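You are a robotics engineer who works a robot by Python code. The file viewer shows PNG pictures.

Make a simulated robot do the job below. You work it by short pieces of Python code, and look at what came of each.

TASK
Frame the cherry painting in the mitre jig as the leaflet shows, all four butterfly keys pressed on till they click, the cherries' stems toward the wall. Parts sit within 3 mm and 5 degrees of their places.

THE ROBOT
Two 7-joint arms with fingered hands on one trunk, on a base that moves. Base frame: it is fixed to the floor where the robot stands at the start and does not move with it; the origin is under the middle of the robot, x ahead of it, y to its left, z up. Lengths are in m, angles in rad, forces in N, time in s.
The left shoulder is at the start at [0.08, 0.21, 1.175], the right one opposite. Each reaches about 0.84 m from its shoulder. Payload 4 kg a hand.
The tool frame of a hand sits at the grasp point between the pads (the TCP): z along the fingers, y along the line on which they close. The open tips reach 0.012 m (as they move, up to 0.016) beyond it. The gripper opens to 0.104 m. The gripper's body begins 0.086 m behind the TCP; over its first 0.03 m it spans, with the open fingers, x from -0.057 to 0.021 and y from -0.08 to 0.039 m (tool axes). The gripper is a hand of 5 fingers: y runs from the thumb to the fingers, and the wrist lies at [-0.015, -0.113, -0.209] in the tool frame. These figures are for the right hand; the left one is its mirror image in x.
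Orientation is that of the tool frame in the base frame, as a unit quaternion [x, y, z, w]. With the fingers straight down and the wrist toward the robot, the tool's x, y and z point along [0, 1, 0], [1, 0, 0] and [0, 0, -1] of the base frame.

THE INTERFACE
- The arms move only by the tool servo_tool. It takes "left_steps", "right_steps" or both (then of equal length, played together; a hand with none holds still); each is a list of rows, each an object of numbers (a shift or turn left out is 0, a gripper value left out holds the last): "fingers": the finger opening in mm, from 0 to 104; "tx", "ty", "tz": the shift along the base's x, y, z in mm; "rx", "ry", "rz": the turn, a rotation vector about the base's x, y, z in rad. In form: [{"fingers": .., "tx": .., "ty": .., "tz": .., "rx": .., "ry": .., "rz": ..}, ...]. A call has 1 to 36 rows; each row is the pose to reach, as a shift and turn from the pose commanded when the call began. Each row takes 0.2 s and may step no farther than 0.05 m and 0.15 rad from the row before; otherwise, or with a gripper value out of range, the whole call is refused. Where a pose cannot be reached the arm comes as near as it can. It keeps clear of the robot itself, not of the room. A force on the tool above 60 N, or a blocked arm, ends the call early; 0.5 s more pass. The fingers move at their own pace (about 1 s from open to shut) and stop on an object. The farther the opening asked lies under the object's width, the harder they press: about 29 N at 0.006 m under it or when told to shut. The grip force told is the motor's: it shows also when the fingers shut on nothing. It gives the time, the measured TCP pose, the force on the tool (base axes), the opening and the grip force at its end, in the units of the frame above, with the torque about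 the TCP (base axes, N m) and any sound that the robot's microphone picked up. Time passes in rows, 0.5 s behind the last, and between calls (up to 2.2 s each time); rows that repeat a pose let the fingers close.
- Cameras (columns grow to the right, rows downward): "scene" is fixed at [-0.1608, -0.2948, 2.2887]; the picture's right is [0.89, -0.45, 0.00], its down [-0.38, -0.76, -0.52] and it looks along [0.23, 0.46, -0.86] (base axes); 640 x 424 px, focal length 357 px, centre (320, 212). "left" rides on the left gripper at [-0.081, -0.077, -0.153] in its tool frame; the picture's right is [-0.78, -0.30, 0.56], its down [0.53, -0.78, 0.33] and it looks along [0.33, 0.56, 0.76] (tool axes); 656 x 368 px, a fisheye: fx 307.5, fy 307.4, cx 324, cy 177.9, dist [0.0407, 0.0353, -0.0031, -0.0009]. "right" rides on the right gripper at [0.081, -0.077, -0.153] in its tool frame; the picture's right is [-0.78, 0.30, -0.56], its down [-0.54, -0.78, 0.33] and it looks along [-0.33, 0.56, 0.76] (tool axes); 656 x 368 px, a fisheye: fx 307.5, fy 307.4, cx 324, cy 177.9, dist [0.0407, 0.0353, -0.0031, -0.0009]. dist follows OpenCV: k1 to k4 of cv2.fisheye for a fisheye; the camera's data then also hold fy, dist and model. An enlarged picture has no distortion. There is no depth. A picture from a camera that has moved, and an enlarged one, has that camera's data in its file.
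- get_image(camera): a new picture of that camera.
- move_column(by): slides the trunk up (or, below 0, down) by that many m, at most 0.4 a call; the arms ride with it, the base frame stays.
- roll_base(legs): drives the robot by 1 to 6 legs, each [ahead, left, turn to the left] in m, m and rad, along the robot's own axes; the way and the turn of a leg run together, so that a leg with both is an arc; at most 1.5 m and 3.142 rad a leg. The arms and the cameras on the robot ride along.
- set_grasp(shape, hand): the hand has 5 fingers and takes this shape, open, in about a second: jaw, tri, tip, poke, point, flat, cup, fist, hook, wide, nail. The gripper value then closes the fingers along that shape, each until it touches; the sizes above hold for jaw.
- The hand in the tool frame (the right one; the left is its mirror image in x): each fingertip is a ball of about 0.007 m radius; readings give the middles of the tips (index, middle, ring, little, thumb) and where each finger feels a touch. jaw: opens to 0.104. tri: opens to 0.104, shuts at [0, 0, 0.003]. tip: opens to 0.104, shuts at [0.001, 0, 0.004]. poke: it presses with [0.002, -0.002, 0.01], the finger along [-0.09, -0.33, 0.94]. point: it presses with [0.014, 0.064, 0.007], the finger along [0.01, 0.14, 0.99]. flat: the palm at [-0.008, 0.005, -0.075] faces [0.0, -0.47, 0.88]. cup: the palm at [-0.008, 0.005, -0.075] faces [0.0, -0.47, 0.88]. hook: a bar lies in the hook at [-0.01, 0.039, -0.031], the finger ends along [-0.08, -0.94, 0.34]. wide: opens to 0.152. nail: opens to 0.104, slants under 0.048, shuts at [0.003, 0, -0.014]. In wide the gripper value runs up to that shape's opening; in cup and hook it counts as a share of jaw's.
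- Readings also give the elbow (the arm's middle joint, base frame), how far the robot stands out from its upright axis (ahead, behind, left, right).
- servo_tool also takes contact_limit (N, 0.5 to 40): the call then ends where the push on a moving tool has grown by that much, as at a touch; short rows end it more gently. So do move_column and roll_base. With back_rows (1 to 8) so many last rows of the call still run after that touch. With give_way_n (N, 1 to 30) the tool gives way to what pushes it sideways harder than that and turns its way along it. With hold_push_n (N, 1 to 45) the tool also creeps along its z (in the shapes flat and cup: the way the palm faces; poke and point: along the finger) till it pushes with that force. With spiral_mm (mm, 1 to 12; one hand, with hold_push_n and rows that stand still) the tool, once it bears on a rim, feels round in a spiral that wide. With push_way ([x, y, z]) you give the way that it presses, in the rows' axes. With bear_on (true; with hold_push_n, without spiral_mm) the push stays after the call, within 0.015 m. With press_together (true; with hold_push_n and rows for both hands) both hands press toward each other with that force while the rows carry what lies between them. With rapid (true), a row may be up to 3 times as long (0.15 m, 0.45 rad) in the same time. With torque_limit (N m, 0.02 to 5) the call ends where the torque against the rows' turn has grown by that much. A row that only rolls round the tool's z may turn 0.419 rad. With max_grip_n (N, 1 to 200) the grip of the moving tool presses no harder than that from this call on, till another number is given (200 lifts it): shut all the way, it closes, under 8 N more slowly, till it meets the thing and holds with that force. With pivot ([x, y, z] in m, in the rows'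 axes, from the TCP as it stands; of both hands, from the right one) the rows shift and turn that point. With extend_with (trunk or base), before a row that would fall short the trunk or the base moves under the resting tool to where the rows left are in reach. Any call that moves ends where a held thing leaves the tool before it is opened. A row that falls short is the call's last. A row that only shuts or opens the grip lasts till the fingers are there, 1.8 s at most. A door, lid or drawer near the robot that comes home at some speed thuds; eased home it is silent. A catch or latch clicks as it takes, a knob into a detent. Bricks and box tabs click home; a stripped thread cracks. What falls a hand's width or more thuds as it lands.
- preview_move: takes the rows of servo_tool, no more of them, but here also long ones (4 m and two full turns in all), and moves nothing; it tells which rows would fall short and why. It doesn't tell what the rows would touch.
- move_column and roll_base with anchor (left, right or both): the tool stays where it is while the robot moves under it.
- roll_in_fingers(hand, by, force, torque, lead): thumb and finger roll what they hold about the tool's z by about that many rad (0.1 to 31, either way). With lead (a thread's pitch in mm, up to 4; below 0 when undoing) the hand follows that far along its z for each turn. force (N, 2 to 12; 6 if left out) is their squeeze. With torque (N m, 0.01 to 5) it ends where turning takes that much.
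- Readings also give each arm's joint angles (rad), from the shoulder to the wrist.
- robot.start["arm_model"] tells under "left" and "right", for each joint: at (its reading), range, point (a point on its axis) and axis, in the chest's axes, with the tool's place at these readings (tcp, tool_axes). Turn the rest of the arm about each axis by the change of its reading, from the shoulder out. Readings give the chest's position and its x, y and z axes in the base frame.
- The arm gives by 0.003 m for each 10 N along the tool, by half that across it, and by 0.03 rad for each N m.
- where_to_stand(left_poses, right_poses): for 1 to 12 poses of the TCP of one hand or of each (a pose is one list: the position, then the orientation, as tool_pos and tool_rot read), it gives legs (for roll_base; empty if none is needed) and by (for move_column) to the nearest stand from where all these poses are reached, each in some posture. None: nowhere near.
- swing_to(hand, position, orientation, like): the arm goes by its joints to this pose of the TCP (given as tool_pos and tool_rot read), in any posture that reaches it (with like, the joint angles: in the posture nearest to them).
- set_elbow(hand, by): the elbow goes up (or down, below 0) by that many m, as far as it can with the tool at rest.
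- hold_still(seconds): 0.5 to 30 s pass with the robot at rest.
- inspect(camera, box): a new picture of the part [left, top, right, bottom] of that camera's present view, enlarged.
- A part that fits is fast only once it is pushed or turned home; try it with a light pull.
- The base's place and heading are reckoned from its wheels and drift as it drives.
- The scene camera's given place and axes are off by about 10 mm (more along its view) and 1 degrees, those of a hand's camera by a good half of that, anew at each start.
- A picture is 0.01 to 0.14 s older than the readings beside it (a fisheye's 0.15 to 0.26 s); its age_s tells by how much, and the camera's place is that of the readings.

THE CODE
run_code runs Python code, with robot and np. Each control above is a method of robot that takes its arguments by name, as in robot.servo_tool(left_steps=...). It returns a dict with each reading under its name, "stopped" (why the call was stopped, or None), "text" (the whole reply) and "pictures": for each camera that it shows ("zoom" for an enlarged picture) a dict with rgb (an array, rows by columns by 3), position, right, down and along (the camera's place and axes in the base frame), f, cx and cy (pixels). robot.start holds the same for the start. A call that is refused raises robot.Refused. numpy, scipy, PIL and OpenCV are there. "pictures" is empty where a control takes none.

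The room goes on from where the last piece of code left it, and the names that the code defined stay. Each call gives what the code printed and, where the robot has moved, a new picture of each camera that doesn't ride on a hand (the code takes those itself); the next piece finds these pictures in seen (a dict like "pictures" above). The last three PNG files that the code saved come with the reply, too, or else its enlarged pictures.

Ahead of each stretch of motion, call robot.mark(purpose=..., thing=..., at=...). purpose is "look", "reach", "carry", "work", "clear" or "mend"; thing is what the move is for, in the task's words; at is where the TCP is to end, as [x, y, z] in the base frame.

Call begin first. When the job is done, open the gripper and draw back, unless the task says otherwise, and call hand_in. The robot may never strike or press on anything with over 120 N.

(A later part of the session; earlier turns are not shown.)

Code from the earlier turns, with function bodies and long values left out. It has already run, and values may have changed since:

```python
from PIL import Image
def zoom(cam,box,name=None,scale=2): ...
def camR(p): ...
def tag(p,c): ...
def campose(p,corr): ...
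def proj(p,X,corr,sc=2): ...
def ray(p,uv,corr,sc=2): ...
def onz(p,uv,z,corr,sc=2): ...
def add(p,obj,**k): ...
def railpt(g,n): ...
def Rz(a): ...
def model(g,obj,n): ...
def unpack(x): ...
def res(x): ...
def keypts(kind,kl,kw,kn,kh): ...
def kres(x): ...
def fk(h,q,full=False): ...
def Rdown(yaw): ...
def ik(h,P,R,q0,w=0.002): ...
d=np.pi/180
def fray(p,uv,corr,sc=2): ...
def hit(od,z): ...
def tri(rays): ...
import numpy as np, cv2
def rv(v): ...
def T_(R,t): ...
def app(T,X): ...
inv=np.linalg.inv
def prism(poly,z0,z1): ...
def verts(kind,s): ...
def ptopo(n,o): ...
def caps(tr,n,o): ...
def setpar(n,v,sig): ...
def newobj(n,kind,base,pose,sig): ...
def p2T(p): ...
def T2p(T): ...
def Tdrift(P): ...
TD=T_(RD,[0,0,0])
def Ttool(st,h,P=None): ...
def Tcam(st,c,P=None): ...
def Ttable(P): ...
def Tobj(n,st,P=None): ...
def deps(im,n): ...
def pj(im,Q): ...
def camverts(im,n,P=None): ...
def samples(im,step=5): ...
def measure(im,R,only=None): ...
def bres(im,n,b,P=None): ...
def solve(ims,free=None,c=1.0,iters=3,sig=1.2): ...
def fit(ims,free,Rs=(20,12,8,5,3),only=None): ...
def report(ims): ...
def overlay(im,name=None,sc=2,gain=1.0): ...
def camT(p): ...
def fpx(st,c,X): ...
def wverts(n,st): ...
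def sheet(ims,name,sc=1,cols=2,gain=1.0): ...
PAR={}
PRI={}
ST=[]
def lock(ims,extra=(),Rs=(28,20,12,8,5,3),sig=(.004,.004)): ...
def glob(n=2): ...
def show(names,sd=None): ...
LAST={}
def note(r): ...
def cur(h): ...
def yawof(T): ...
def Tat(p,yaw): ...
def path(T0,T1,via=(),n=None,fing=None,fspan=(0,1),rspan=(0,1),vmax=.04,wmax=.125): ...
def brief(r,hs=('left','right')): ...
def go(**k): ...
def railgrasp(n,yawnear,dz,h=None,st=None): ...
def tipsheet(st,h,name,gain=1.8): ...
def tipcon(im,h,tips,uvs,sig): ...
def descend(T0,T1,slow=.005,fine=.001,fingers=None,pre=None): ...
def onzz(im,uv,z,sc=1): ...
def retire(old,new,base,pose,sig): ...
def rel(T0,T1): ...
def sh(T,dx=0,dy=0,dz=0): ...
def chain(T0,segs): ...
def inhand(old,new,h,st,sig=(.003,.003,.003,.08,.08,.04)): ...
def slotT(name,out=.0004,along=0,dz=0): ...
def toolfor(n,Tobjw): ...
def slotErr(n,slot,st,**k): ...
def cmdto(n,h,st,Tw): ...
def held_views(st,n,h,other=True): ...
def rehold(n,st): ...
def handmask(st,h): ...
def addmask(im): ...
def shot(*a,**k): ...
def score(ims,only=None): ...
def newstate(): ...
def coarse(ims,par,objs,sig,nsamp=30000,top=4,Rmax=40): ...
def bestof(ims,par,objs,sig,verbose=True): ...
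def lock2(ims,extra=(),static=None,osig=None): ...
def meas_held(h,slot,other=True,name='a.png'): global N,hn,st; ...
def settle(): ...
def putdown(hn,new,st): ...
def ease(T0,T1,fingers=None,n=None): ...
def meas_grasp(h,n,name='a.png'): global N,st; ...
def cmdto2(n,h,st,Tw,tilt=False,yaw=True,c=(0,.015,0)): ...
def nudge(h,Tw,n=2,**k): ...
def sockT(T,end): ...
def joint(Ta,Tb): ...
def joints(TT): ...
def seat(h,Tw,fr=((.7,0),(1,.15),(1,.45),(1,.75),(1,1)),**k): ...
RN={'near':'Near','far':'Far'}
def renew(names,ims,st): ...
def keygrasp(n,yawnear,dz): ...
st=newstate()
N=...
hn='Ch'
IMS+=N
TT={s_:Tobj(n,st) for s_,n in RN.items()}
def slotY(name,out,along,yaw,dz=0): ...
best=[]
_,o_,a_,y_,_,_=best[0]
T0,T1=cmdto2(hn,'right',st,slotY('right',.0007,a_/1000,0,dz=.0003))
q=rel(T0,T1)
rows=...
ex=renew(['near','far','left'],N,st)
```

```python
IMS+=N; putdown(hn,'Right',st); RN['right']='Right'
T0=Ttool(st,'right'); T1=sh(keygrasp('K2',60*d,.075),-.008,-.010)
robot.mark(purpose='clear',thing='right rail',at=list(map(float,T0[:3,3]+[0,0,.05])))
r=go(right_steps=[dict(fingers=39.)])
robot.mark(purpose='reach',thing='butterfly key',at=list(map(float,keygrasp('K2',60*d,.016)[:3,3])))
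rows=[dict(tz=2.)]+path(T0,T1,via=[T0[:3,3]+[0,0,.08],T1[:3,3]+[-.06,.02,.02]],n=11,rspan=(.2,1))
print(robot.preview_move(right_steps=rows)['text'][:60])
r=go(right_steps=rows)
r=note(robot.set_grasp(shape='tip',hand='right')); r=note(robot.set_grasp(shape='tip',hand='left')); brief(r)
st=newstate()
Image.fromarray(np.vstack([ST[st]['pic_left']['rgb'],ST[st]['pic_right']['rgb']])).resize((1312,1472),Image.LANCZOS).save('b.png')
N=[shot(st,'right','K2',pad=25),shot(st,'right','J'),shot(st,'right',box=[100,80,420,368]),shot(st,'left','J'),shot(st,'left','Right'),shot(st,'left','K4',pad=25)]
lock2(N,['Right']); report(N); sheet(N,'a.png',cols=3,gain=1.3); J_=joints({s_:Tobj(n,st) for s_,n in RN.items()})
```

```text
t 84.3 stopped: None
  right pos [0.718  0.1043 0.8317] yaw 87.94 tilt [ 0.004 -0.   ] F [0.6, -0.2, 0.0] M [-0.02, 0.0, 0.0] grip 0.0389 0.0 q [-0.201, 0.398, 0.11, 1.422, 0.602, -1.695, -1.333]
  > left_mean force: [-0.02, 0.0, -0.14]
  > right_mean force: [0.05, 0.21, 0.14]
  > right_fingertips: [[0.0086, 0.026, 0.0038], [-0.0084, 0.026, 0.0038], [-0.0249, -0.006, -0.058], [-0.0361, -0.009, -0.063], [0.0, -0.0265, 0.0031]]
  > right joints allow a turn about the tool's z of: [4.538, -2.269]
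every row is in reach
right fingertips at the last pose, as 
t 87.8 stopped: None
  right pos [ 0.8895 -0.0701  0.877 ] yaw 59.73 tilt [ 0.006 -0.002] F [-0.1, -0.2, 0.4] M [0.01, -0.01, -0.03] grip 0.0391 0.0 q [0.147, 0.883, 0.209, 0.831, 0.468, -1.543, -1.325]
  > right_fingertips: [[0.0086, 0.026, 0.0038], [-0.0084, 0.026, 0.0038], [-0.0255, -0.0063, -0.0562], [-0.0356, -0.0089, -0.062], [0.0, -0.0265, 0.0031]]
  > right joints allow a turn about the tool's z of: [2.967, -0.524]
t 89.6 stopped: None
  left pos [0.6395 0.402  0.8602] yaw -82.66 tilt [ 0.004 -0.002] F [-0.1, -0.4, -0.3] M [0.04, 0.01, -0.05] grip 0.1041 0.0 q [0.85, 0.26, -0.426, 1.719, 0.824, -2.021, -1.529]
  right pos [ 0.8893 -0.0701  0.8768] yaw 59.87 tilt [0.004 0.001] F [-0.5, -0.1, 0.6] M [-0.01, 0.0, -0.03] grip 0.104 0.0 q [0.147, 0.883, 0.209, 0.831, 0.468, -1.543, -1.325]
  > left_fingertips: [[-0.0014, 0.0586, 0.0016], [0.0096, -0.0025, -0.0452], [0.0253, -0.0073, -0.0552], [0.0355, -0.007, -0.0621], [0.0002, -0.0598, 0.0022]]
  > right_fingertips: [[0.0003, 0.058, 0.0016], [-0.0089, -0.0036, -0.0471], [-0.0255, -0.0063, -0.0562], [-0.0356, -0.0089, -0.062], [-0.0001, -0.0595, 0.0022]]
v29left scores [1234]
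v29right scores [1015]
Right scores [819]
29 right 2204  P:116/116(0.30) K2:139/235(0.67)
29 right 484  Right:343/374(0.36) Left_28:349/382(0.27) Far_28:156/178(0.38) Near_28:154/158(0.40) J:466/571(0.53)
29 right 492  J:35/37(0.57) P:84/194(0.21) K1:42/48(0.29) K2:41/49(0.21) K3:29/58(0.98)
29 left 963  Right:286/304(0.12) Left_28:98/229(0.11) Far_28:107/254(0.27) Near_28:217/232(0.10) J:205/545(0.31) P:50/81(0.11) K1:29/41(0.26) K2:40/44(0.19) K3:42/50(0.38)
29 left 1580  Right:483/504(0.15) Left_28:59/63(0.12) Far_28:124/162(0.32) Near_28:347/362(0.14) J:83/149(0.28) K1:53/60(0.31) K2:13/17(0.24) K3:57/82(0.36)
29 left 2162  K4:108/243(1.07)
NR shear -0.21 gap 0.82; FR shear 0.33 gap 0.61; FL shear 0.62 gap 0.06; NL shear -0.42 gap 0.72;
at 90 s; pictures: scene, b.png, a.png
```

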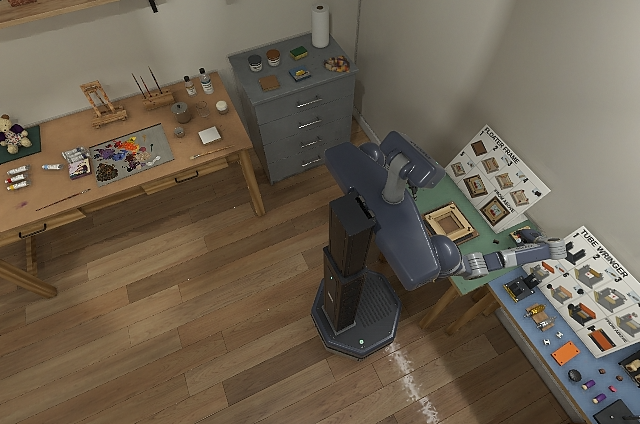

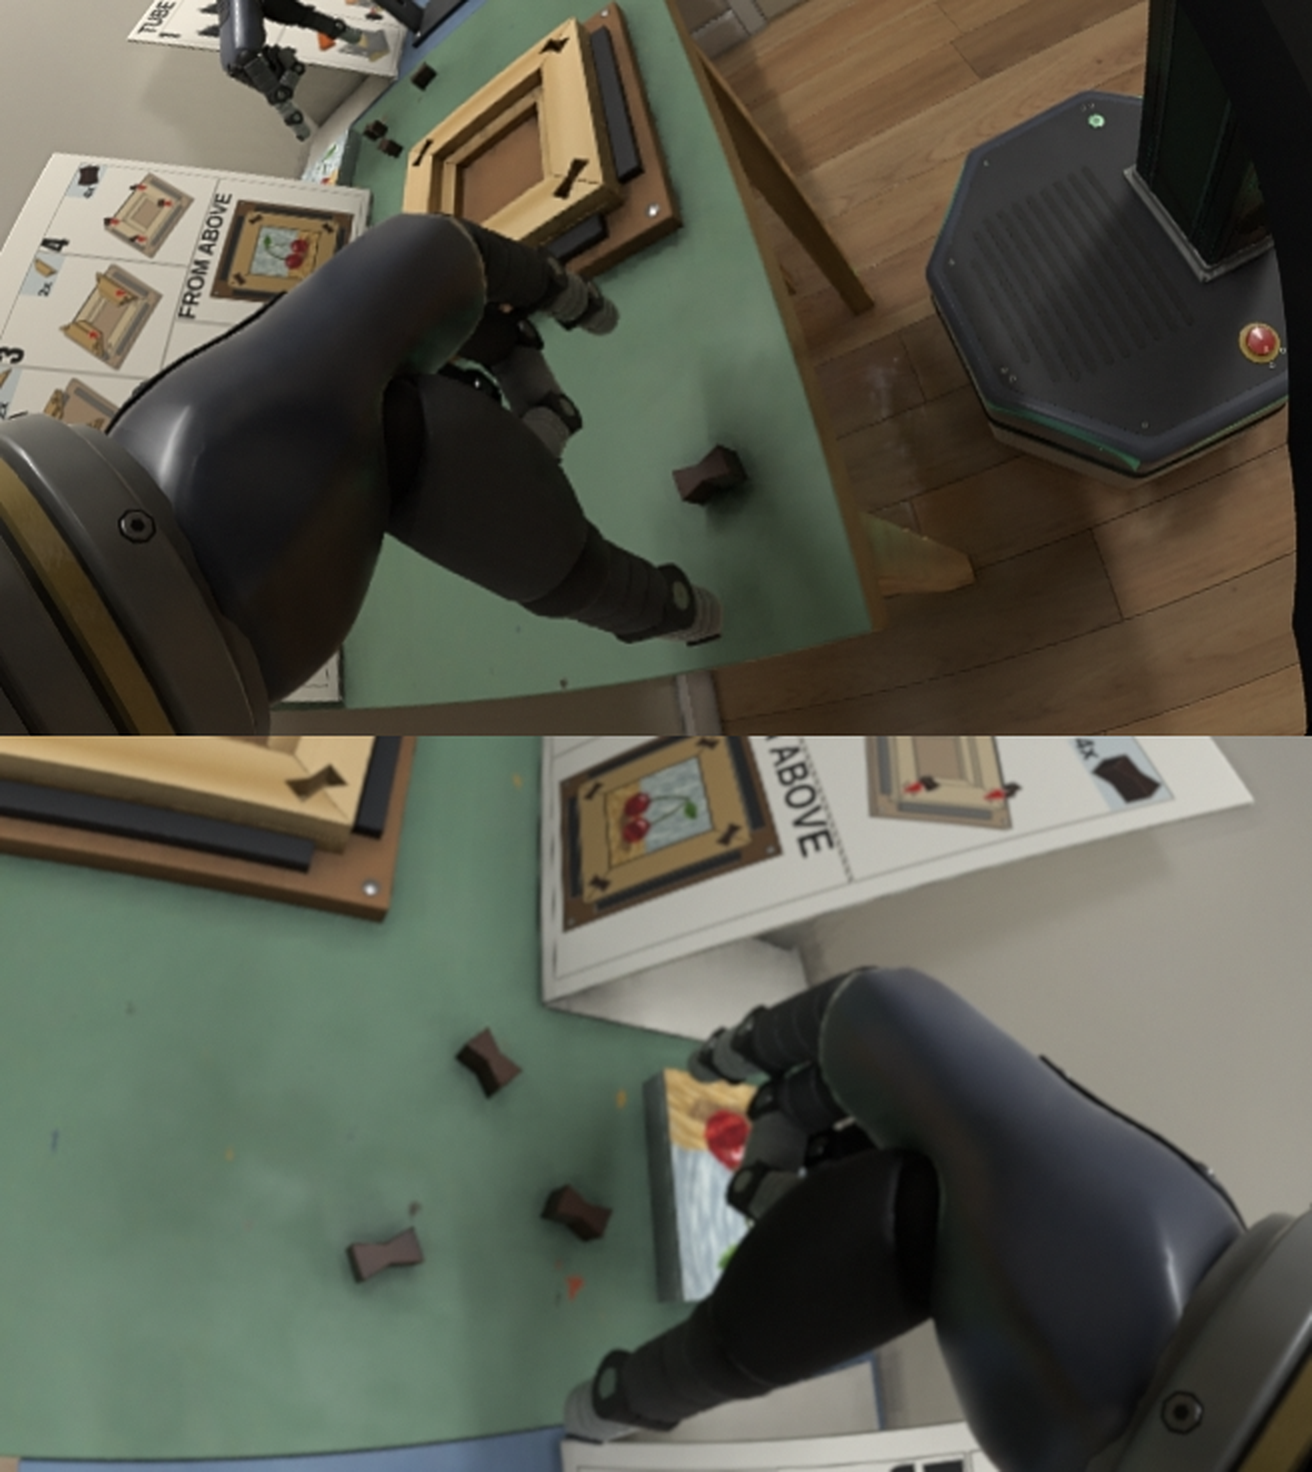

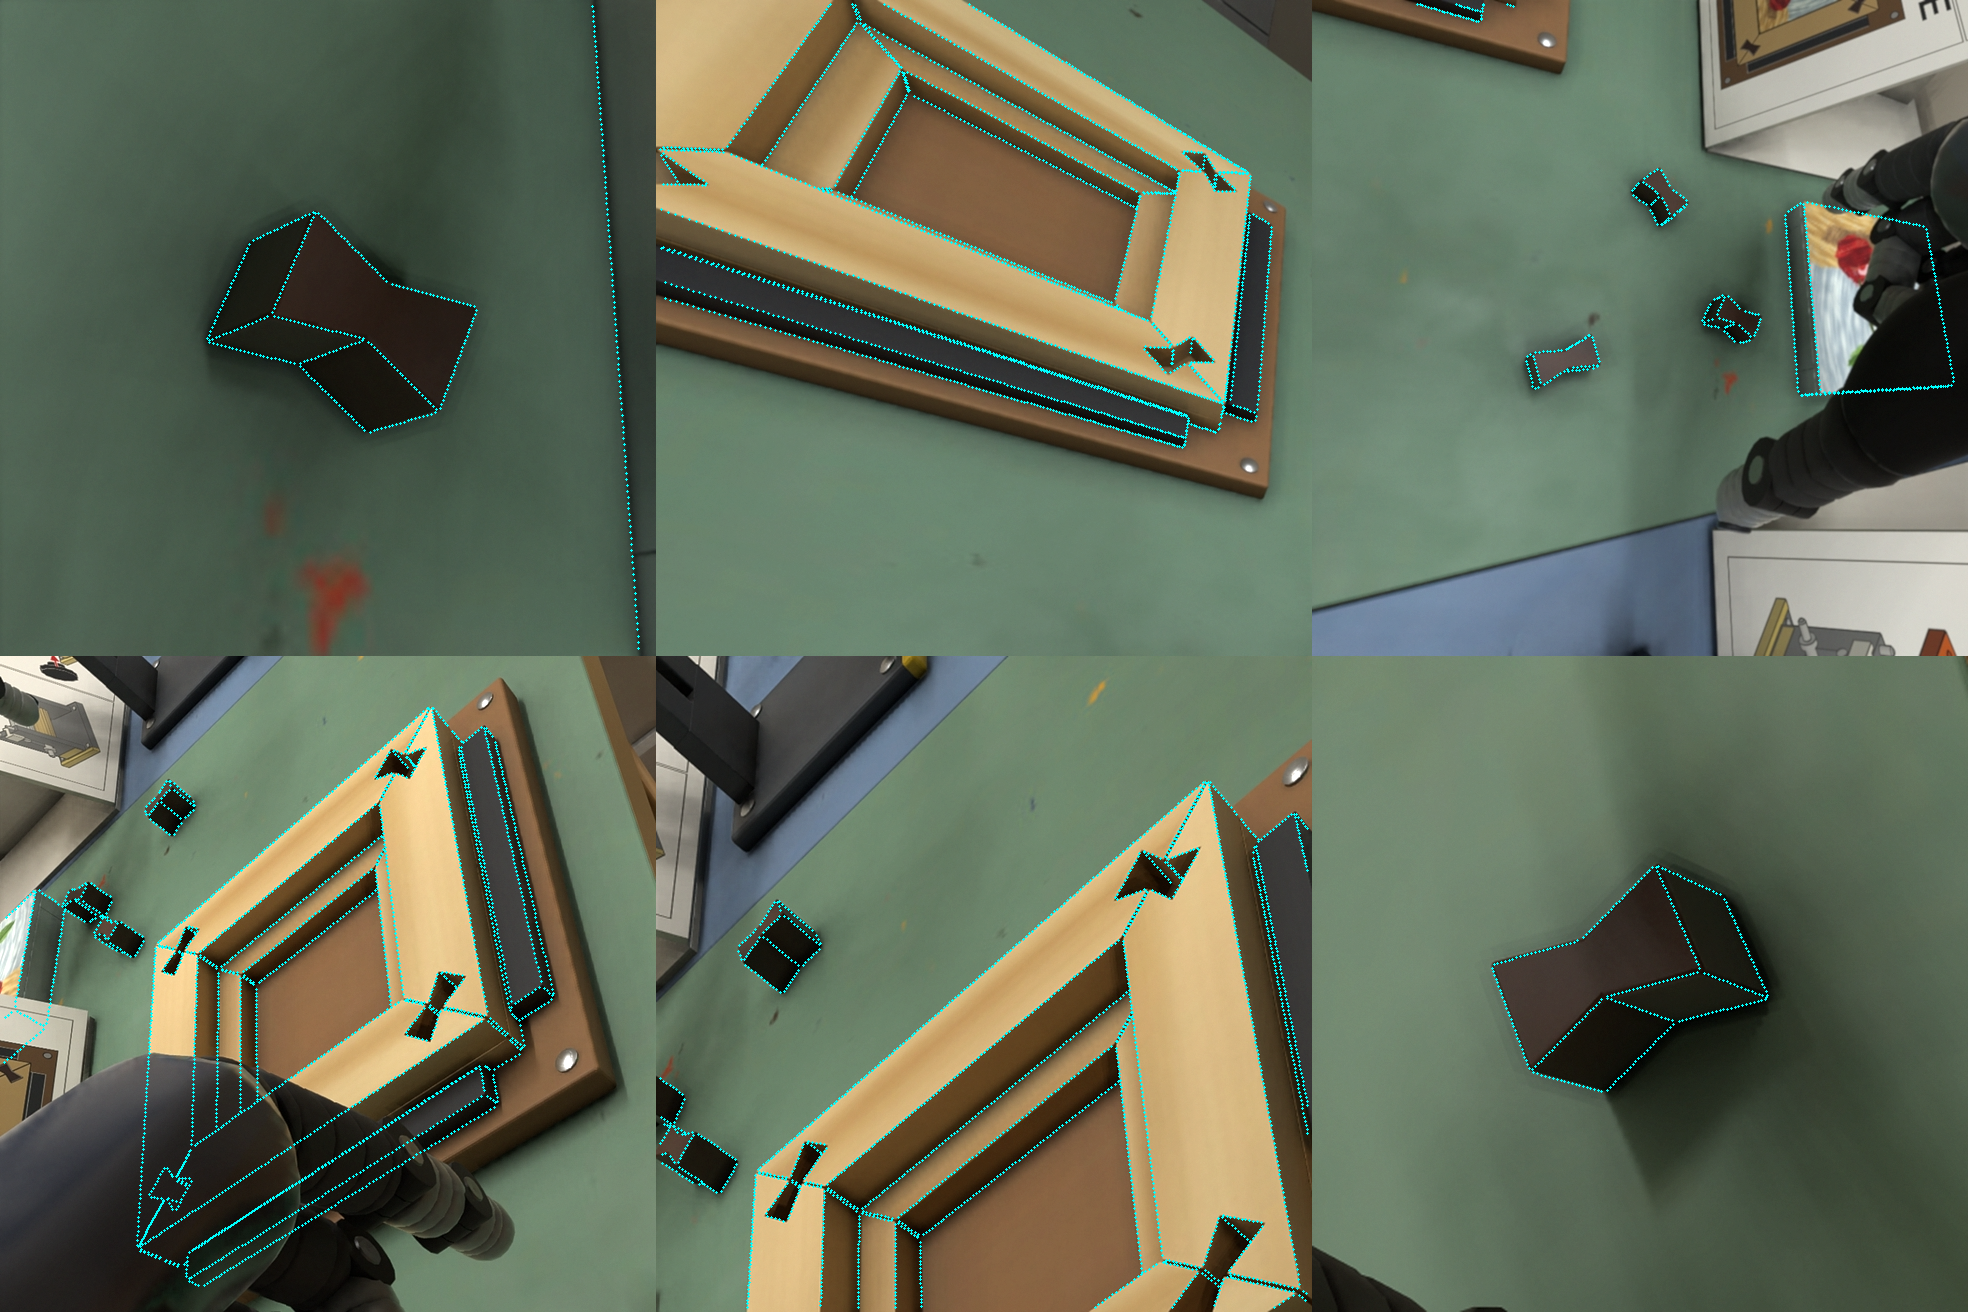

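```python
IMS+=N; sd=glob(1); show(['sh_key','sh_rail','zt','K2','K4','he_right','he_left'],sd)
T1=keygrasp('K2',60*d,.0155)
r=go(right_steps=ease(Ttool(st,'right'),T1,fingers=22),contact_limit=4); settle()
def meas_key(h,n,name='a.png'):
    global st,N
    st=newstate(); N=[i for i in(shot(st,h,n,minw=90),shot(st,h,box=[250,0,656,368] if h=='left' else [0,0,400,368]),shot(st,h,n,minw=200)) if i]
    lock2(N); report(N); e=T2p(inv(Tobj(n,st))@Ttool(st,h)@TD); print('tool in',n,(e[:3]*1000).round(1),(e[3:]/d).round(1)); overlay(N[0],name,gain=1.8); return e
e=meas_key('right','K2')
```

```text
sh_key [21.47 12.44  6.68 15.65] [0.03 0.02 0.03 0.03]
sh_rail [164.13  29.89  43.97  18.87   7.96  25.34   3.86   6.89  11.19] [0.17 0.03 0.05 0.02 0.01 0.03 0.01 0.02 0.02]
zt [801.94] [0.45]
K2 [ 898.29  -59.97    0.     -0.     -0.   -527.71] [0.42 0.41 0.01 0.01 0.01 2.02]
K4 [  638.26   400.21     0.      -0.       0.   -3009.48] [0.39 0.36 0.01 0.01 0.01 1.77]
he_right [-3.56 -0.76  8.51  3.11  2.33 -0.64] [0.33 0.35 0.53 0.92 0.75 1.06]
he_left [ 3.55  5.01 -1.75 -2.62  4.54  5.22] [0.34 0.35 0.53 0.9  0.71 1.04]
t 92.6 stopped: None
  right pos [ 0.9002 -0.0584  0.8176] yaw 59.87 tilt [-0.005  0.003] F [-0.5, 0.3, -0.7] M [0.04, -0.02, -0.04] grip 0.0224 0.0 q [0.14, 0.897, 0.209, 0.606, 0.476, -1.356, -1.408]
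  > right_fingertips: [[0.0004, 0.0179, 0.004], [-0.0089, -0.0036, -0.0471], [-0.0255, -0.0063, -0.0562], [-0.0362, -0.0086, -0.0617], [0.0002, -0.0188, 0.0034]]
  > right joints allow a turn about the tool's z of: [2.618, -0.349]
v30right scores [481]
30 right 2124  P:19/76(0.94) K2:184/302(0.54)
30 right 322  Far_28:45/56(0.64) Right:83/105(0.48) J:374/409(0.41) P:8/78(0.51) K1:38/42(0.29) K2:22/42(0.31) K3:22/51(1.08)
30 right 896  P:16/250(0.93) K1:66/84(0.39) K2:85/123(0.37) K3:22/23(0.47)
tool in K2 [-0.3  1.9 15.6] [-0.4  0.2 90. ]
at 93 s; pictures: scene, a.png
```

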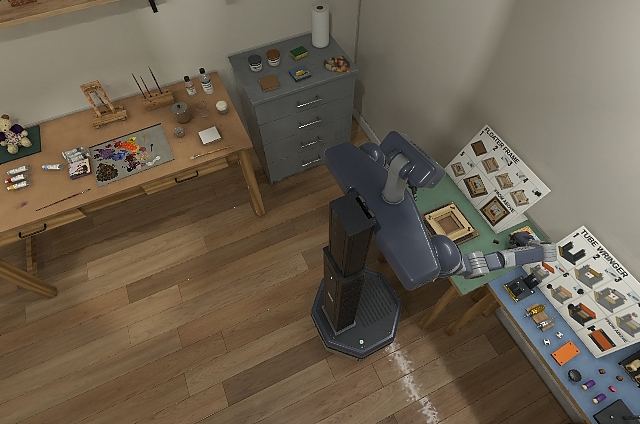

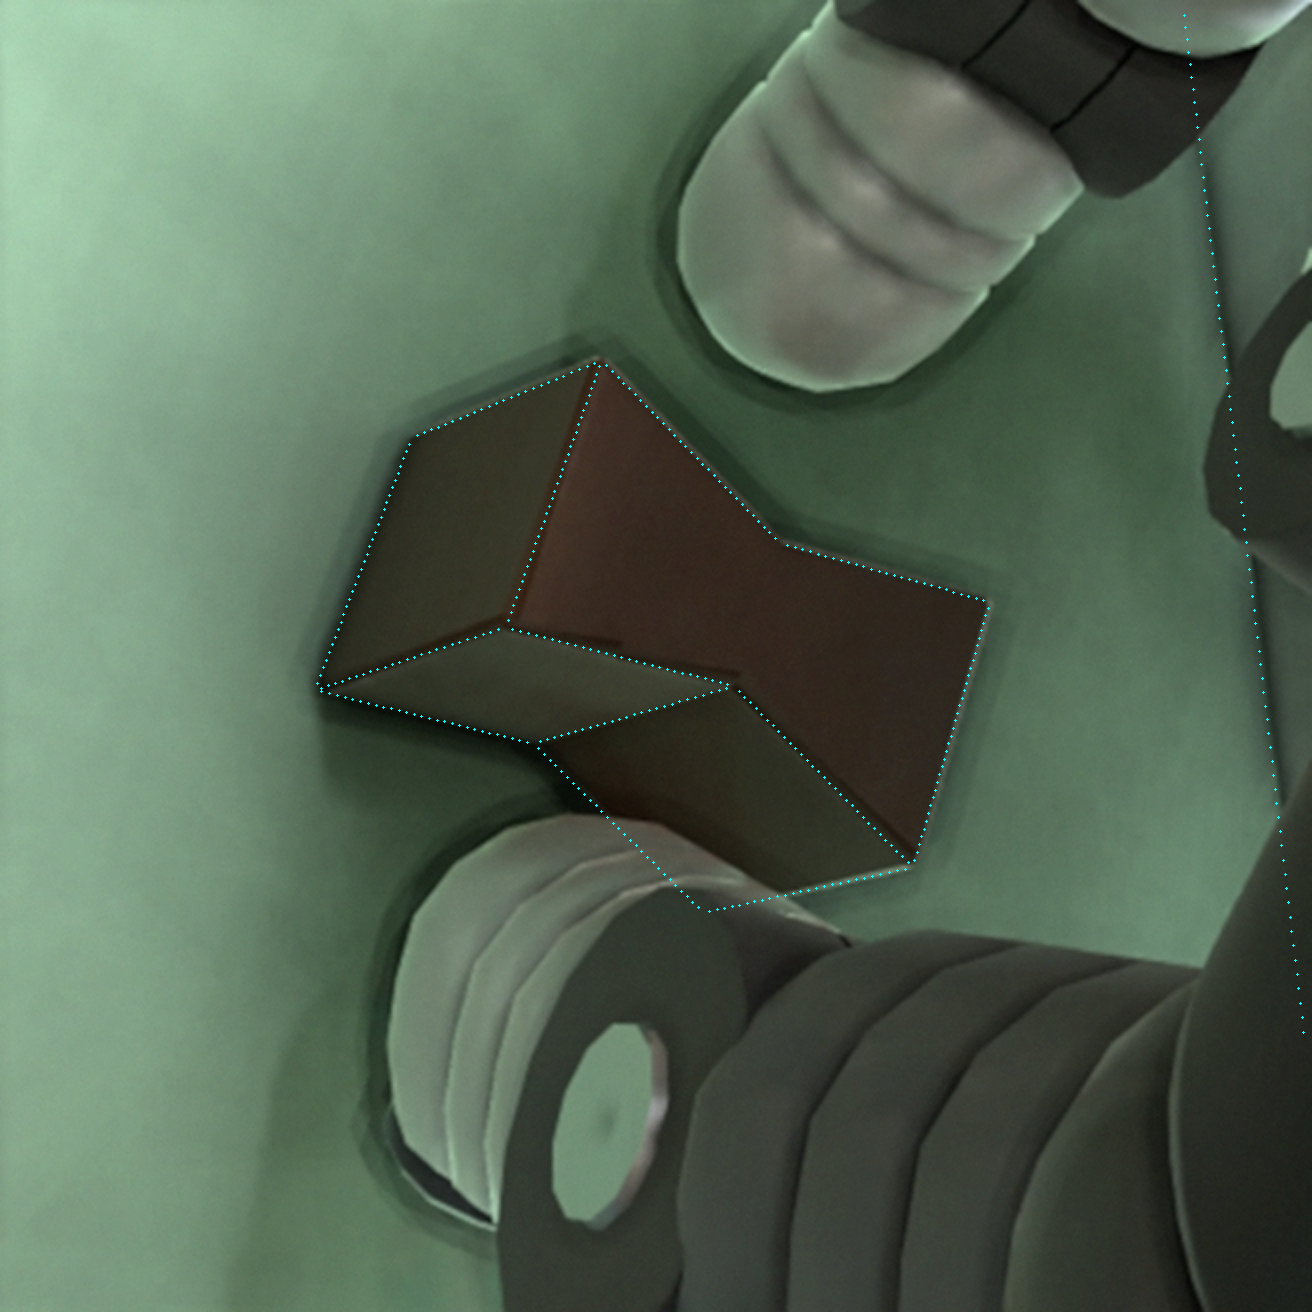

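```python
def keyclose(h,n,e,grip=8):
    To=Tobj(n,st); Tt=Ttool(st,h); pc_=app(Tt,np.array([0,-.0005,0])); dp=(app(To,np.array([0,0,.0155]))-pc_)*1000
    dp[np.abs(dp)<.5]=0; print('shift',dp)
    rows=[dict(tx=float(dp[0]),ty=float(dp[1]),tz=float(dp[2]),fingers=15.),dict(tx=float(dp[0]),ty=float(dp[1]),tz=float(dp[2]),fingers=15.),dict(tx=float(dp[0]),ty=float(dp[1]),tz=float(dp[2]),fingers=0.)]
    r=go(**{h+'_steps':rows},max_grip_n=grip); settle()
    a=T2p(inv(Tt@TD)@To)[5]; a=np.round(a/(np.pi/2))*np.pi/2
    retire(n,n+'h',h,[0,0,-.0155,0,0,a],(.002,.002,.002,.15,.15,.15)); PAR[n+'h'][0]=-.0005; return n+'h'
def meas_heldkey(h,name='a.png',other=False,at=None):
    global st,hn,N
    st=newstate(); k=hn.split('_')[0]+'_%d'%st; retire(hn,k,h,PAR[hn].copy(),(.002,.002,.002,.12,.12,.12)); hn=k
    N=[shot(st,h,hn,minw=85),shot(st,h,hn,minw=190),shot(st,h,box=[250,0,656,368] if h=='left' else [0,0,400,368])]
    o='left' if h=='right' else 'right'
    if other: N+=[shot(st,o,hn,minw=60),shot(st,o,'J')]
    N=[i for i in N if i]; lock2(N,[hn],osig=[.001]*3+[.05]*3); report(N); p=PAR[hn]; print(hn,'in hand',(p[:3]*1000).round(2),(p[3:]/d).round(1)); overlay(N[0],name,gain=1.8)
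IMS+=N
hn=keyclose('right','K2',e); meas_heldkey('right')
```

```text
shift [ 0.     -1.3828  0.    ]
t 94.5 stopped: None
  right pos [ 0.9003 -0.06    0.8179] yaw 59.73 tilt [-0.005  0.003] F [-0.3, -0.2, 0.6] M [0.05, -0.03, 0.01] grip 0.0027 6.7 q [0.145, 0.901, 0.209, 0.6, 0.476, -1.356, -1.412]
  > left_mean force: [-0.07, 0.05, 0.05]
  > right_mean force: [-0.05, 0.09, 0.43]
  > right_fingertips: [[0.0009, 0.009, 0.0035], [-0.0089, -0.0036, -0.0471], [-0.0244, -0.0076, -0.0551], [-0.0367, -0.0076, -0.0614], [-0.0003, -0.0104, 0.0036]]
  > right_touch: [[0.0011, 0.005, 0.0034], -, -, -, [-0.0002, -0.0031, 0.0034]]
  > right joints allow a turn about the tool's z of: [2.618, -0.349]
v31right scores [320]
K2h_31 scores [92, 85, 80, 90]
31 right 2259  K2h_31:90/327(0.19) P:29/55(0.40)
31 right 954  K2h_31:29/133(0.46) P:20/256(0.39) K1:47/72(0.49)
31 right 322  K2h_31:10/42(0.32) Far_28:63/75(0.61) Right:84/103(0.29) J:384/399(0.43) P:7/78(0.52) K1:37/42(0.40) K3:34/51(0.77)
K2h_31 in hand [ -1.86   1.65 -13.89] [ -0.5   1.4 -86.6]
at 95 s; pictures: scene, a.png
```

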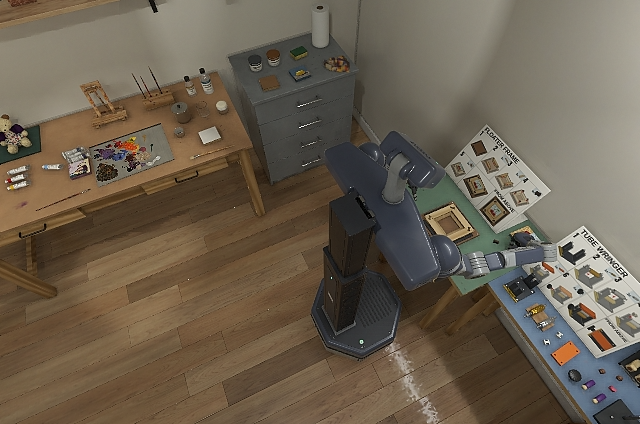

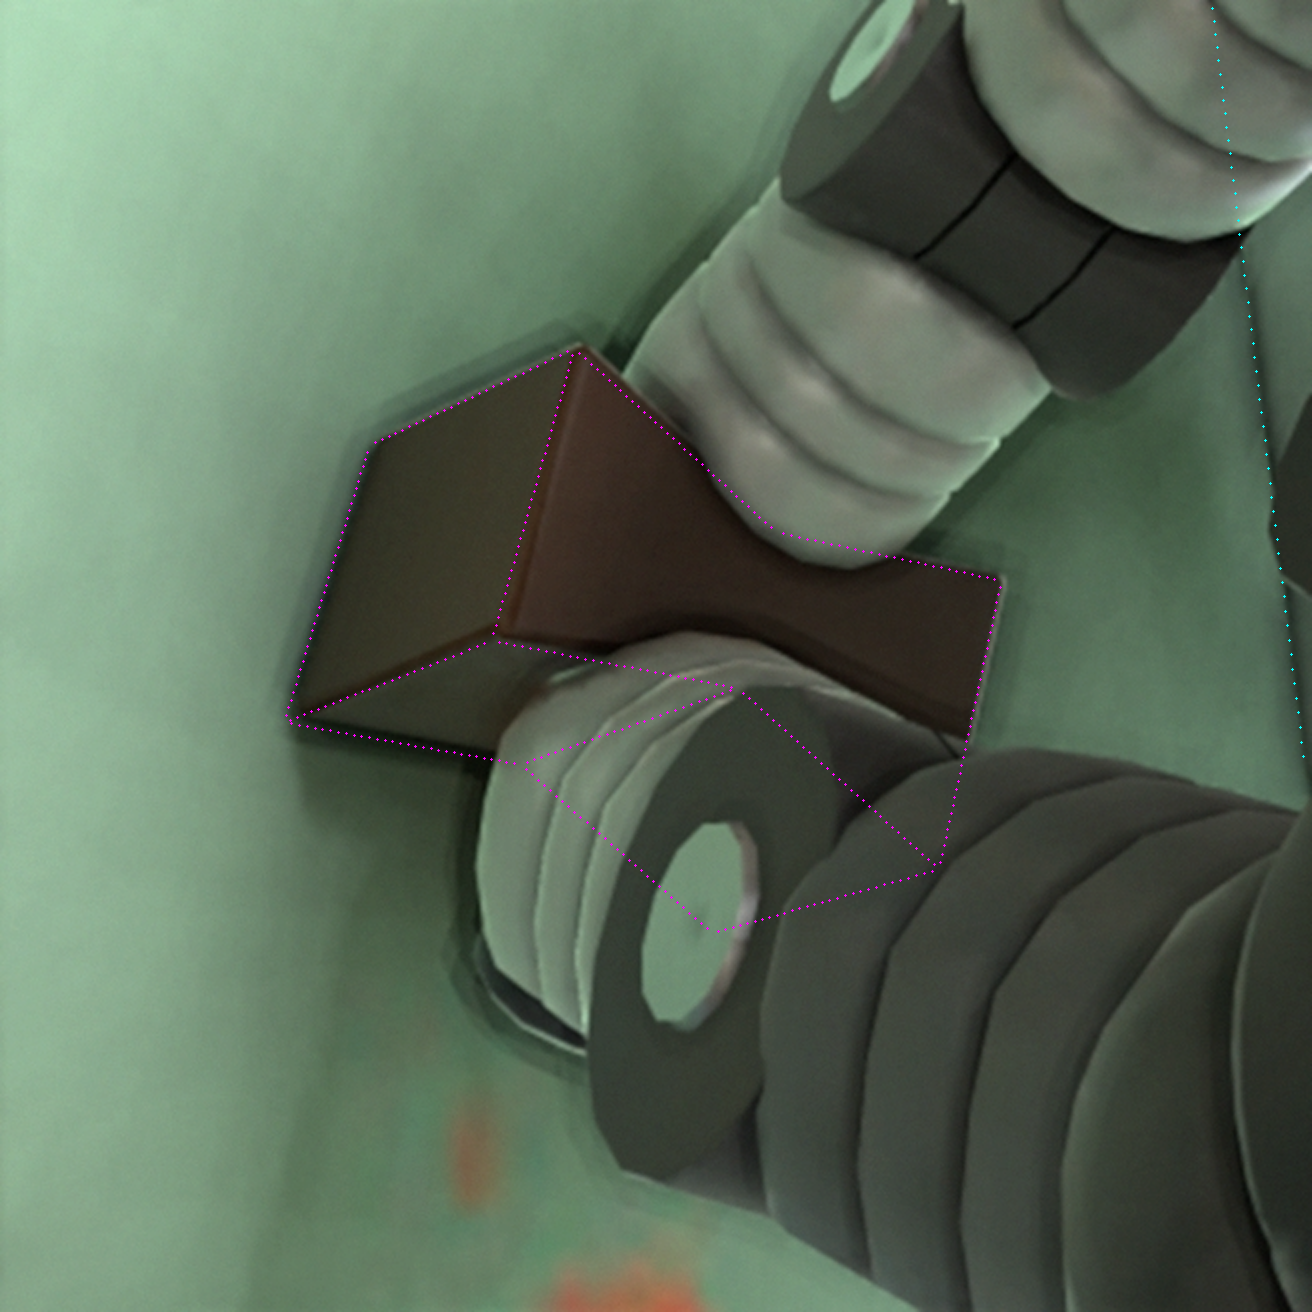

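```python
def keyz(h):
    z=-(inv(Ttable(PAR))@Ttool(st,h))[2,3]; m,s=PRI[hn]; m=m.copy(); s=s.copy(); m[2]=z; s[2]=.00005; PRI[hn]=(m,s)
    T=p2T(PAR[hn]); cam=(inv(Ttool(st,h)@TD)@Tcam(st,h))[:3,3]; ray_=T[:3,3]-cam; PAR[hn][:3]+=ray_*(z-PAR[hn][2])/ray_[2]
    fit(N,{hn},Rs=(6,4,3),only=[hn]); p=PAR[hn]; print(hn,'in hand',(p[:3]*1000).round(2),(p[3:]/d).round(1))
keyz('right')
def sockpose(nm,dz,yawnear):
    TT={s_:Tobj(n,len(ST)-1) for s_,n in RN.items()}; a,b=dict(NR=('near','right'),FR=('right','far'),FL=('far','left'),NL=('left','near'))[nm]
    s_,g_,c,o=joint(TT[a],TT[b]); y=np.arctan2(o[1],o[0])+np.pi/2; y+=np.round((yawnear-y)/np.pi)*np.pi
    return T_(Rz(y),c+[0,0,dz])
def keyyaw(): T=Tobj(hn,st); return np.arctan2(T[1,0],T[0,0])
def keycarry(h,nm,handyaw,dz=.005,lift=.07,n=None):
    T0=Ttool(st,h); Tw=sockpose(nm,dz,keyyaw()+handyaw-yawof(T0)); T0,T1=cmdto2(hn,h,st,Tw,c=(0,0,0))
    robot.mark(purpose='carry',thing='butterfly key',at=list(map(float,T1[:3,3]-[0,0,dz+.005])))
    rows=path(T0,T1,via=[T0[:3,3]+[0,0,lift],T1[:3,3]*.75+T0[:3,3]*.25+[0,0,.035],T1[:3,3]+[0,0,.035]],rspan=(.1,.85),vmax=.035,n=n)
    print(len(rows),T1[:3,3],yawof(T1)/d,robot.preview_move(**{h+'_steps':rows})['text'][:60]); r=go(**{h+'_steps':rows}); settle()
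def meas_sock(h,nm,name='a.png',other=True,rails=True):
    global st,hn,N
    st=newstate(); k=hn.split('_')[0]+'_%d'%st; p=PAR[hn].copy(); retire(hn,k,h,p,(.001,.001,.0003,.08,.08,.08)); hn=k
    o='left' if h=='right' else 'right'
    N=[shot(st,h,hn,minw=90),shot(st,h,hn,minw=200),shot(st,h,'J')]
    if other: N+=[shot(st,o,hn,minw=60),shot(st,o,'J')]
    N=[i for i in N if i]; lock2(N,[hn],osig=[.0007,.0007,.0003]+[.03]*3); p=PAR[hn]; print(hn,'in hand',(p[:3]*1000).round(2),(p[3:]/d).round(1))
    e=T2p(inv(sockpose(nm,0,keyyaw()))@Tobj(hn,st)); print('key vs',nm,'long,across,up',(e[:3]*1000).round(2),'tilt,yaw',(e[3:]/d).round(1))
    sheet([N[0]]+N[3:4],name,sc=2 if len(N)<4 else 1,cols=2 if len(N)>3 else 1,gain=1.6); return e
keycarry('right','NR',43*d); e=meas_sock('right','NR'); report(N)
```

```text
K2h_31 in hand [ -1.11   1.02 -15.29] [ -0.3   1.5 -86.1]
12 [0.6561 0.109  0.8532] 38.82171057398184 every row is in reach
right fingertips at the last pose, as 
t 98.7 stopped: None
  right pos [0.6548 0.1105 0.8524] yaw 38.41 tilt [-0.     0.004] F [-0.4, -0.2, 1.2] M [-0.03, 0.01, 0.03] grip 0.0056 8.2 q [-0.377, -0.035, 0.033, 1.974, 0.211, -1.323, -0.321]
  > right_fingertips: [[0.0011, 0.0099, 0.0038], [-0.0075, -0.0013, -0.059], [-0.0248, -0.0033, -0.0667], [-0.0365, -0.005, -0.0701], [0.0006, -0.0075, 0.0027]]
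  > right_touch: [[0.0009, 0.0048, 0.0042], -, -, -, [0.0009, -0.0031, 0.0033]]
  > right joints allow a turn about the tool's z of: [1.745, -3.665]
v32left scores [1184]
v32right scores [1304]
K2h_32 scores [129, 131, 133, 121]
K2h_32 in hand [ -0.45   1.14 -15.04] [  0.8   3.4 -88.3]
key vs NR long,across,up [-2.09  1.29  4.69] tilt,yaw [-3.2  1.1 -2.6]
32 right 2131  K2h_32:74/307(0.39) Right:74/303(0.43) Near_28:160/209(0.54) J:22/83(0.65)
32 right 899  K2h_32:33/125(0.37) Right:41/333(0.25) Near_28:214/247(0.10) J:206/445(0.57)
32 right 687  K2h_32:21/95(0.49) Left_28:286/309(0.33) Far_28:136/329(0.27) Right:30/260(0.39) Near_28:308/352(0.11) J:361/552(0.31)
32 left 2447  K2h_32:84/189(0.73) Right:248/266(0.26) Near_28:246/264(0.30) J:210/268(0.57)
32 left 969  K2h_32:36/69(0.29) Left_28:101/230(0.12) Far_28:117/256(0.18) Right:261/279(0.15) Near_28:218/227(0.13) J:204/544(0.41) P:53/81(0.07) K1:33/41(0.23) K3:42/50(0.28)
at 99 s; pictures: scene, a.png
```

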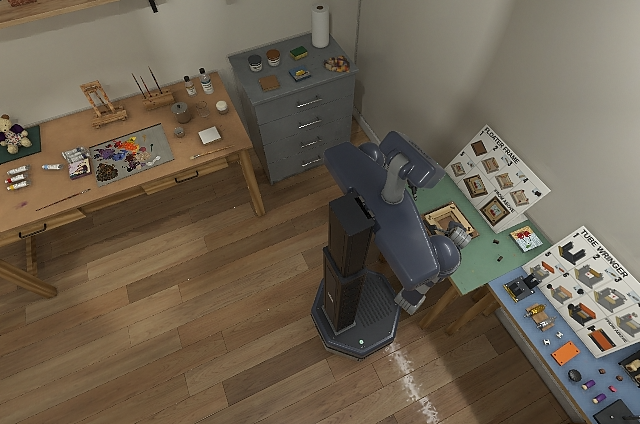

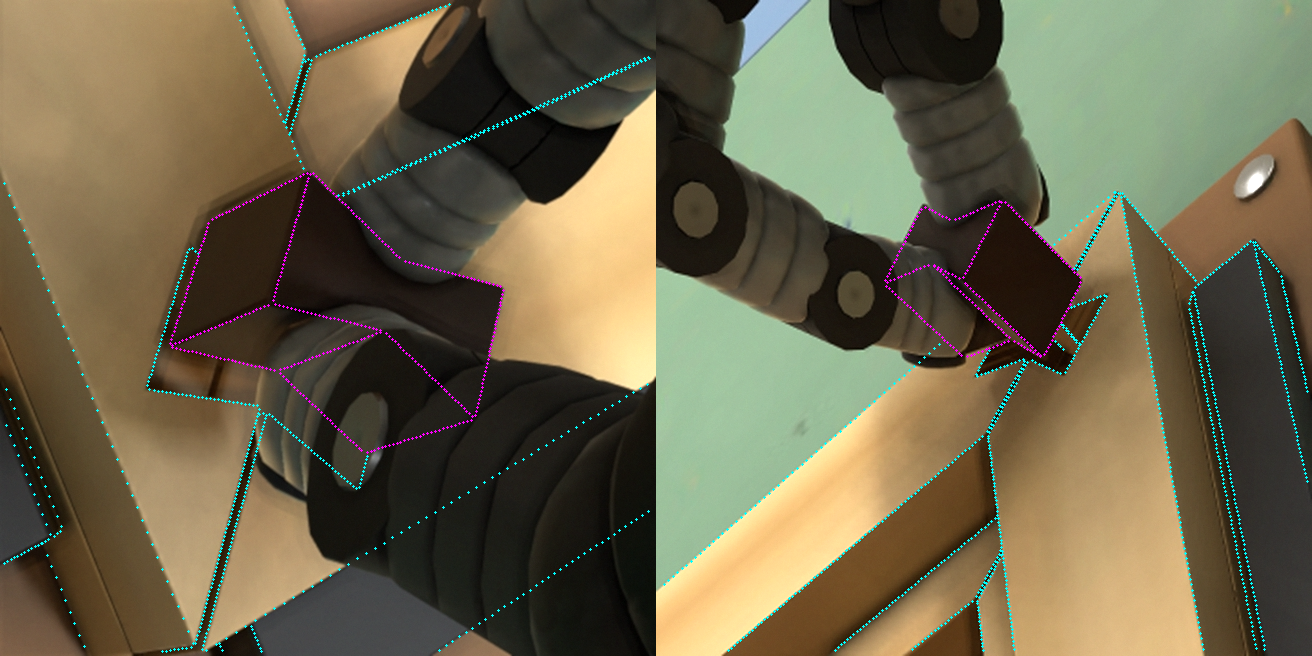

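```python
overlay(N[0],'a.png',gain=2.2); overlay(N[3],'b.png',gain=2.2); print(LAST['right_elbow'])
```

```text
[0.3168, -0.0636, 0.9354]
at 99 s; pictures: a.png, b.png
```

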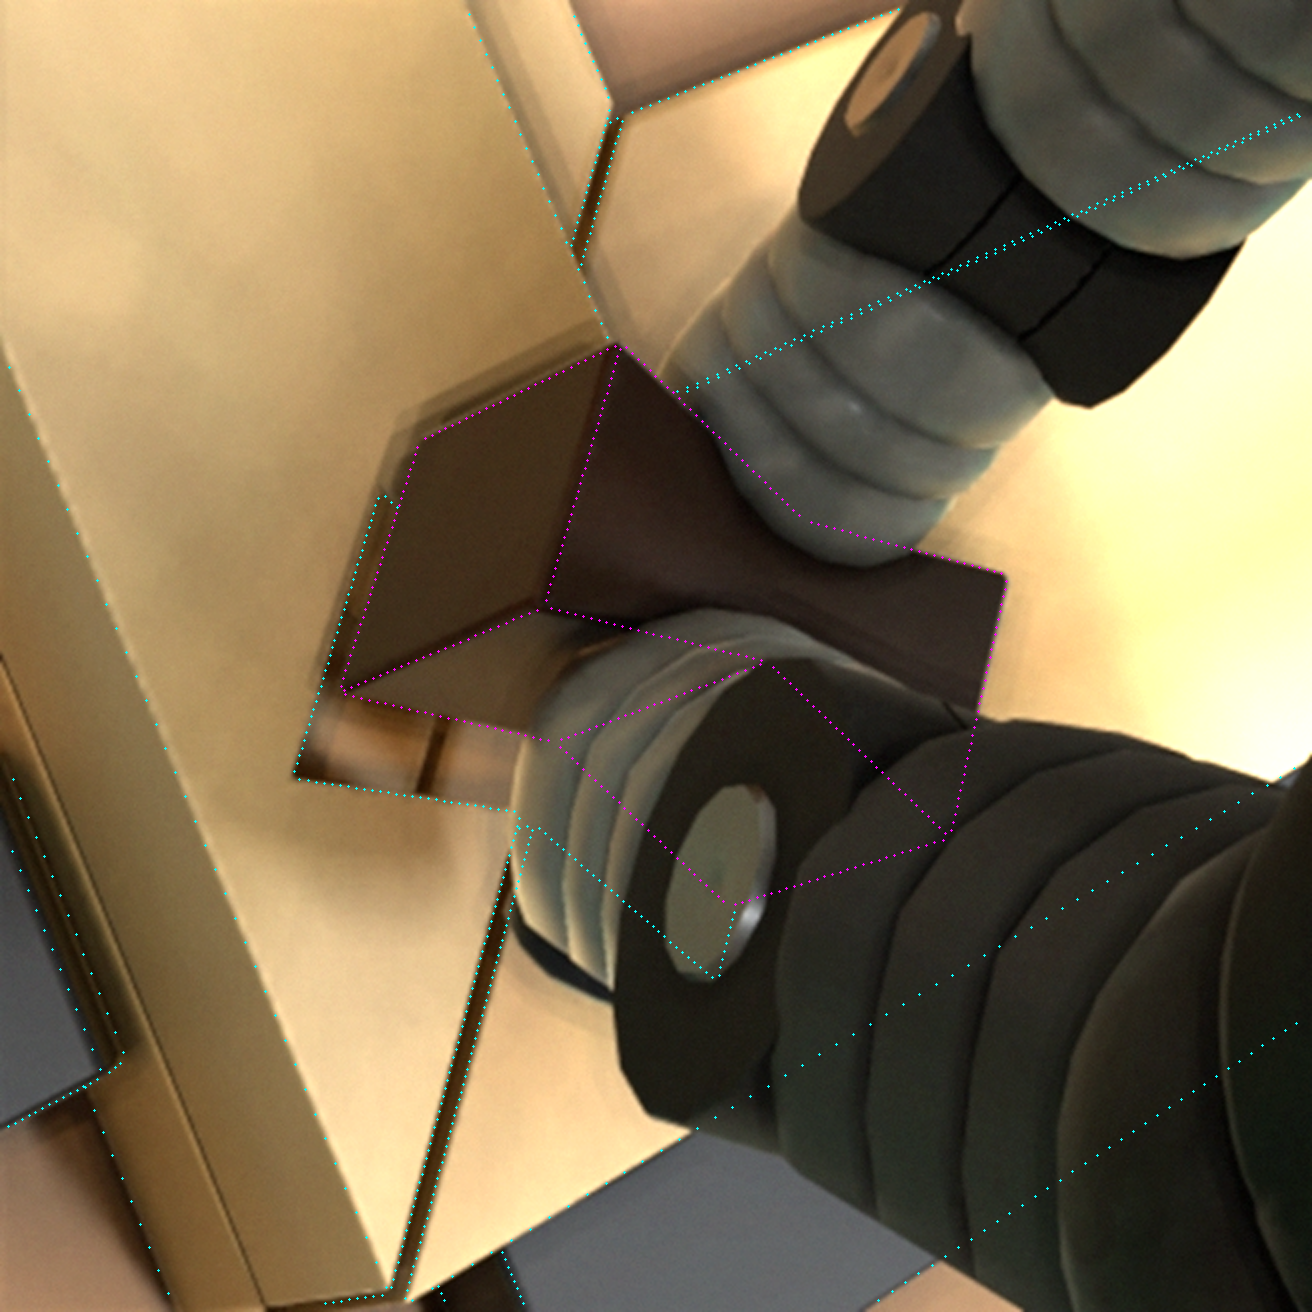

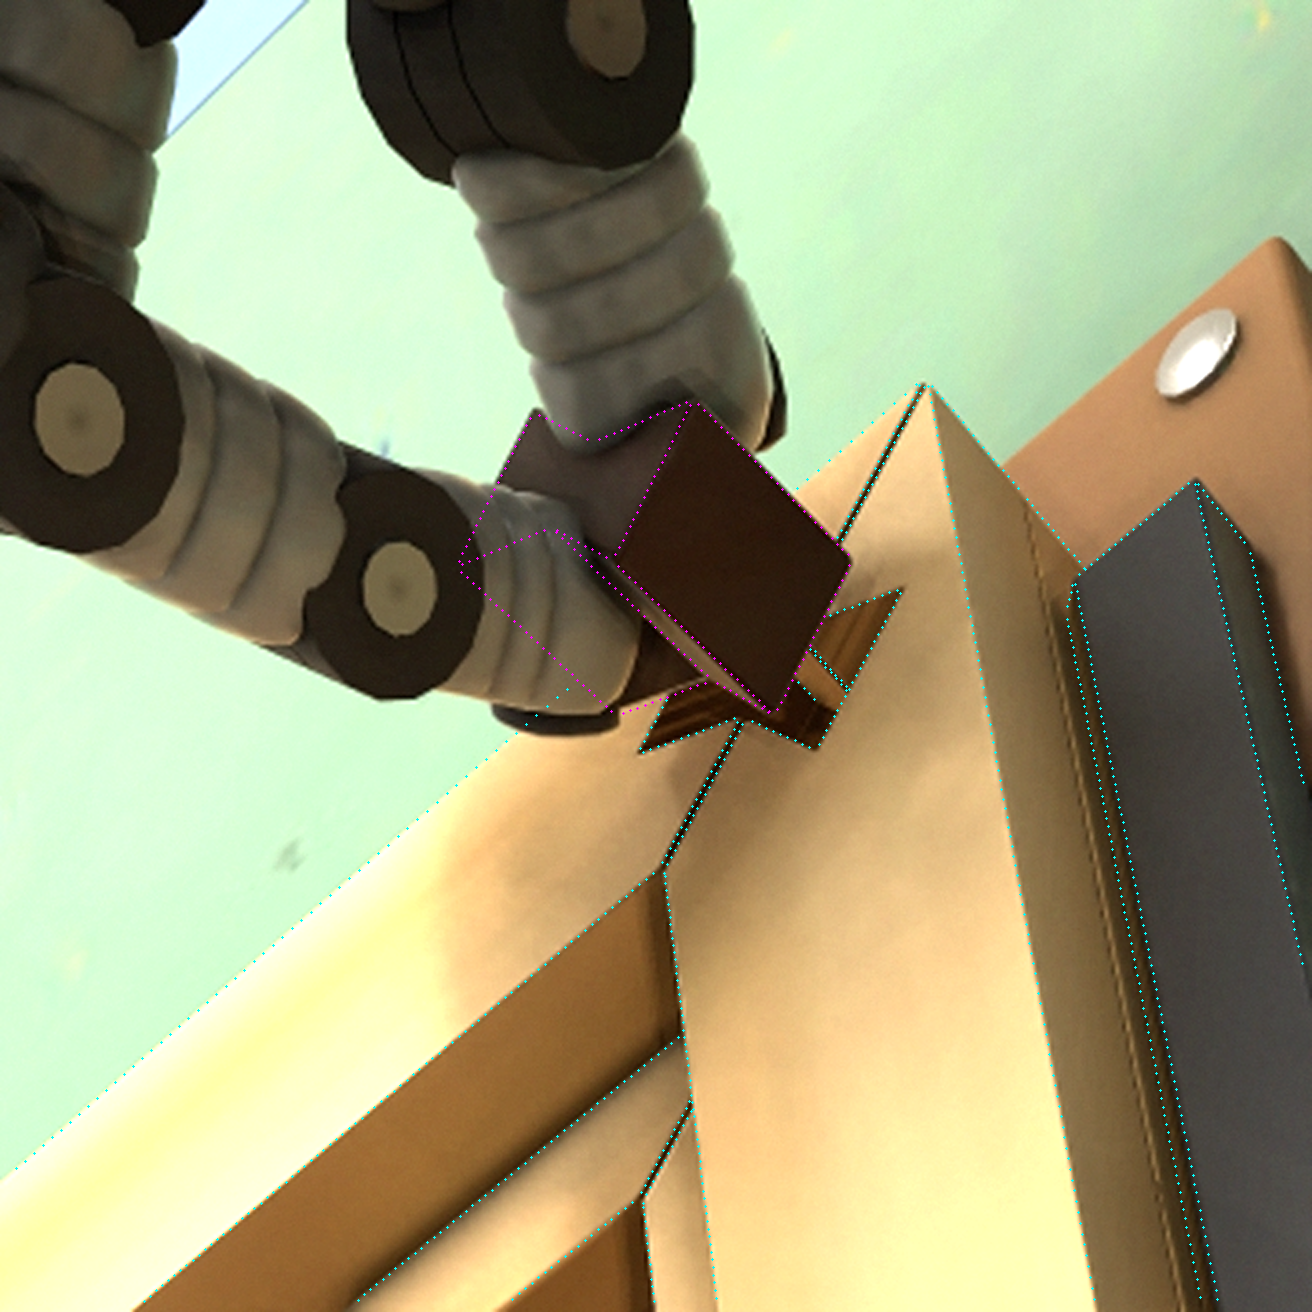

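```python
def keyalign(h,nm,dz,tilt=True,n=3):
    T0,T1=cmdto2(hn,h,st,sockpose(nm,dz,keyyaw()),tilt=tilt,c=(0,0,0))
    r=go(**{h+'_steps':path(T0,T1,n=n,rspan=(0,.7))}); settle()
keyalign('right','NR',.0015); e=meas_sock('right','NR')
```

```text
t 100.4 stopped: None
  right pos [0.655  0.1061 0.8492] yaw 41.35 tilt [0.052 0.027] F [0.7, 1.0, -0.7] M [0.01, 0.02, -0.01] grip 0.0055 8.1 q [-0.36, -0.086, 0.054, 1.984, 0.278, -1.246, -0.428]
  > right_fingertips: [[0.0011, 0.0099, 0.0038], [-0.0075, -0.0013, -0.059], [-0.0248, -0.0033, -0.0667], [-0.0365, -0.005, -0.0701], [0.0006, -0.0075, 0.0027]]
  > right_touch: [[0.0005, 0.0048, 0.0042], -, -, -, [0.0006, -0.0019, 0.0027]]
  > right joints allow a turn about the tool's z of: [1.745, -1.396]
v33left scores [1175]
v33right scores [1223]
K2h_33 scores [132, 143, 141]
K2h_33 in hand [ -0.58   1.04 -15.11] [ -0.5   3.7 -88.6]
key vs NR long,across,up [ 1.42 -0.89  1.51] tilt,yaw [-0.5 -1.4 -0.1]
at 101 s; pictures: scene, a.png
```

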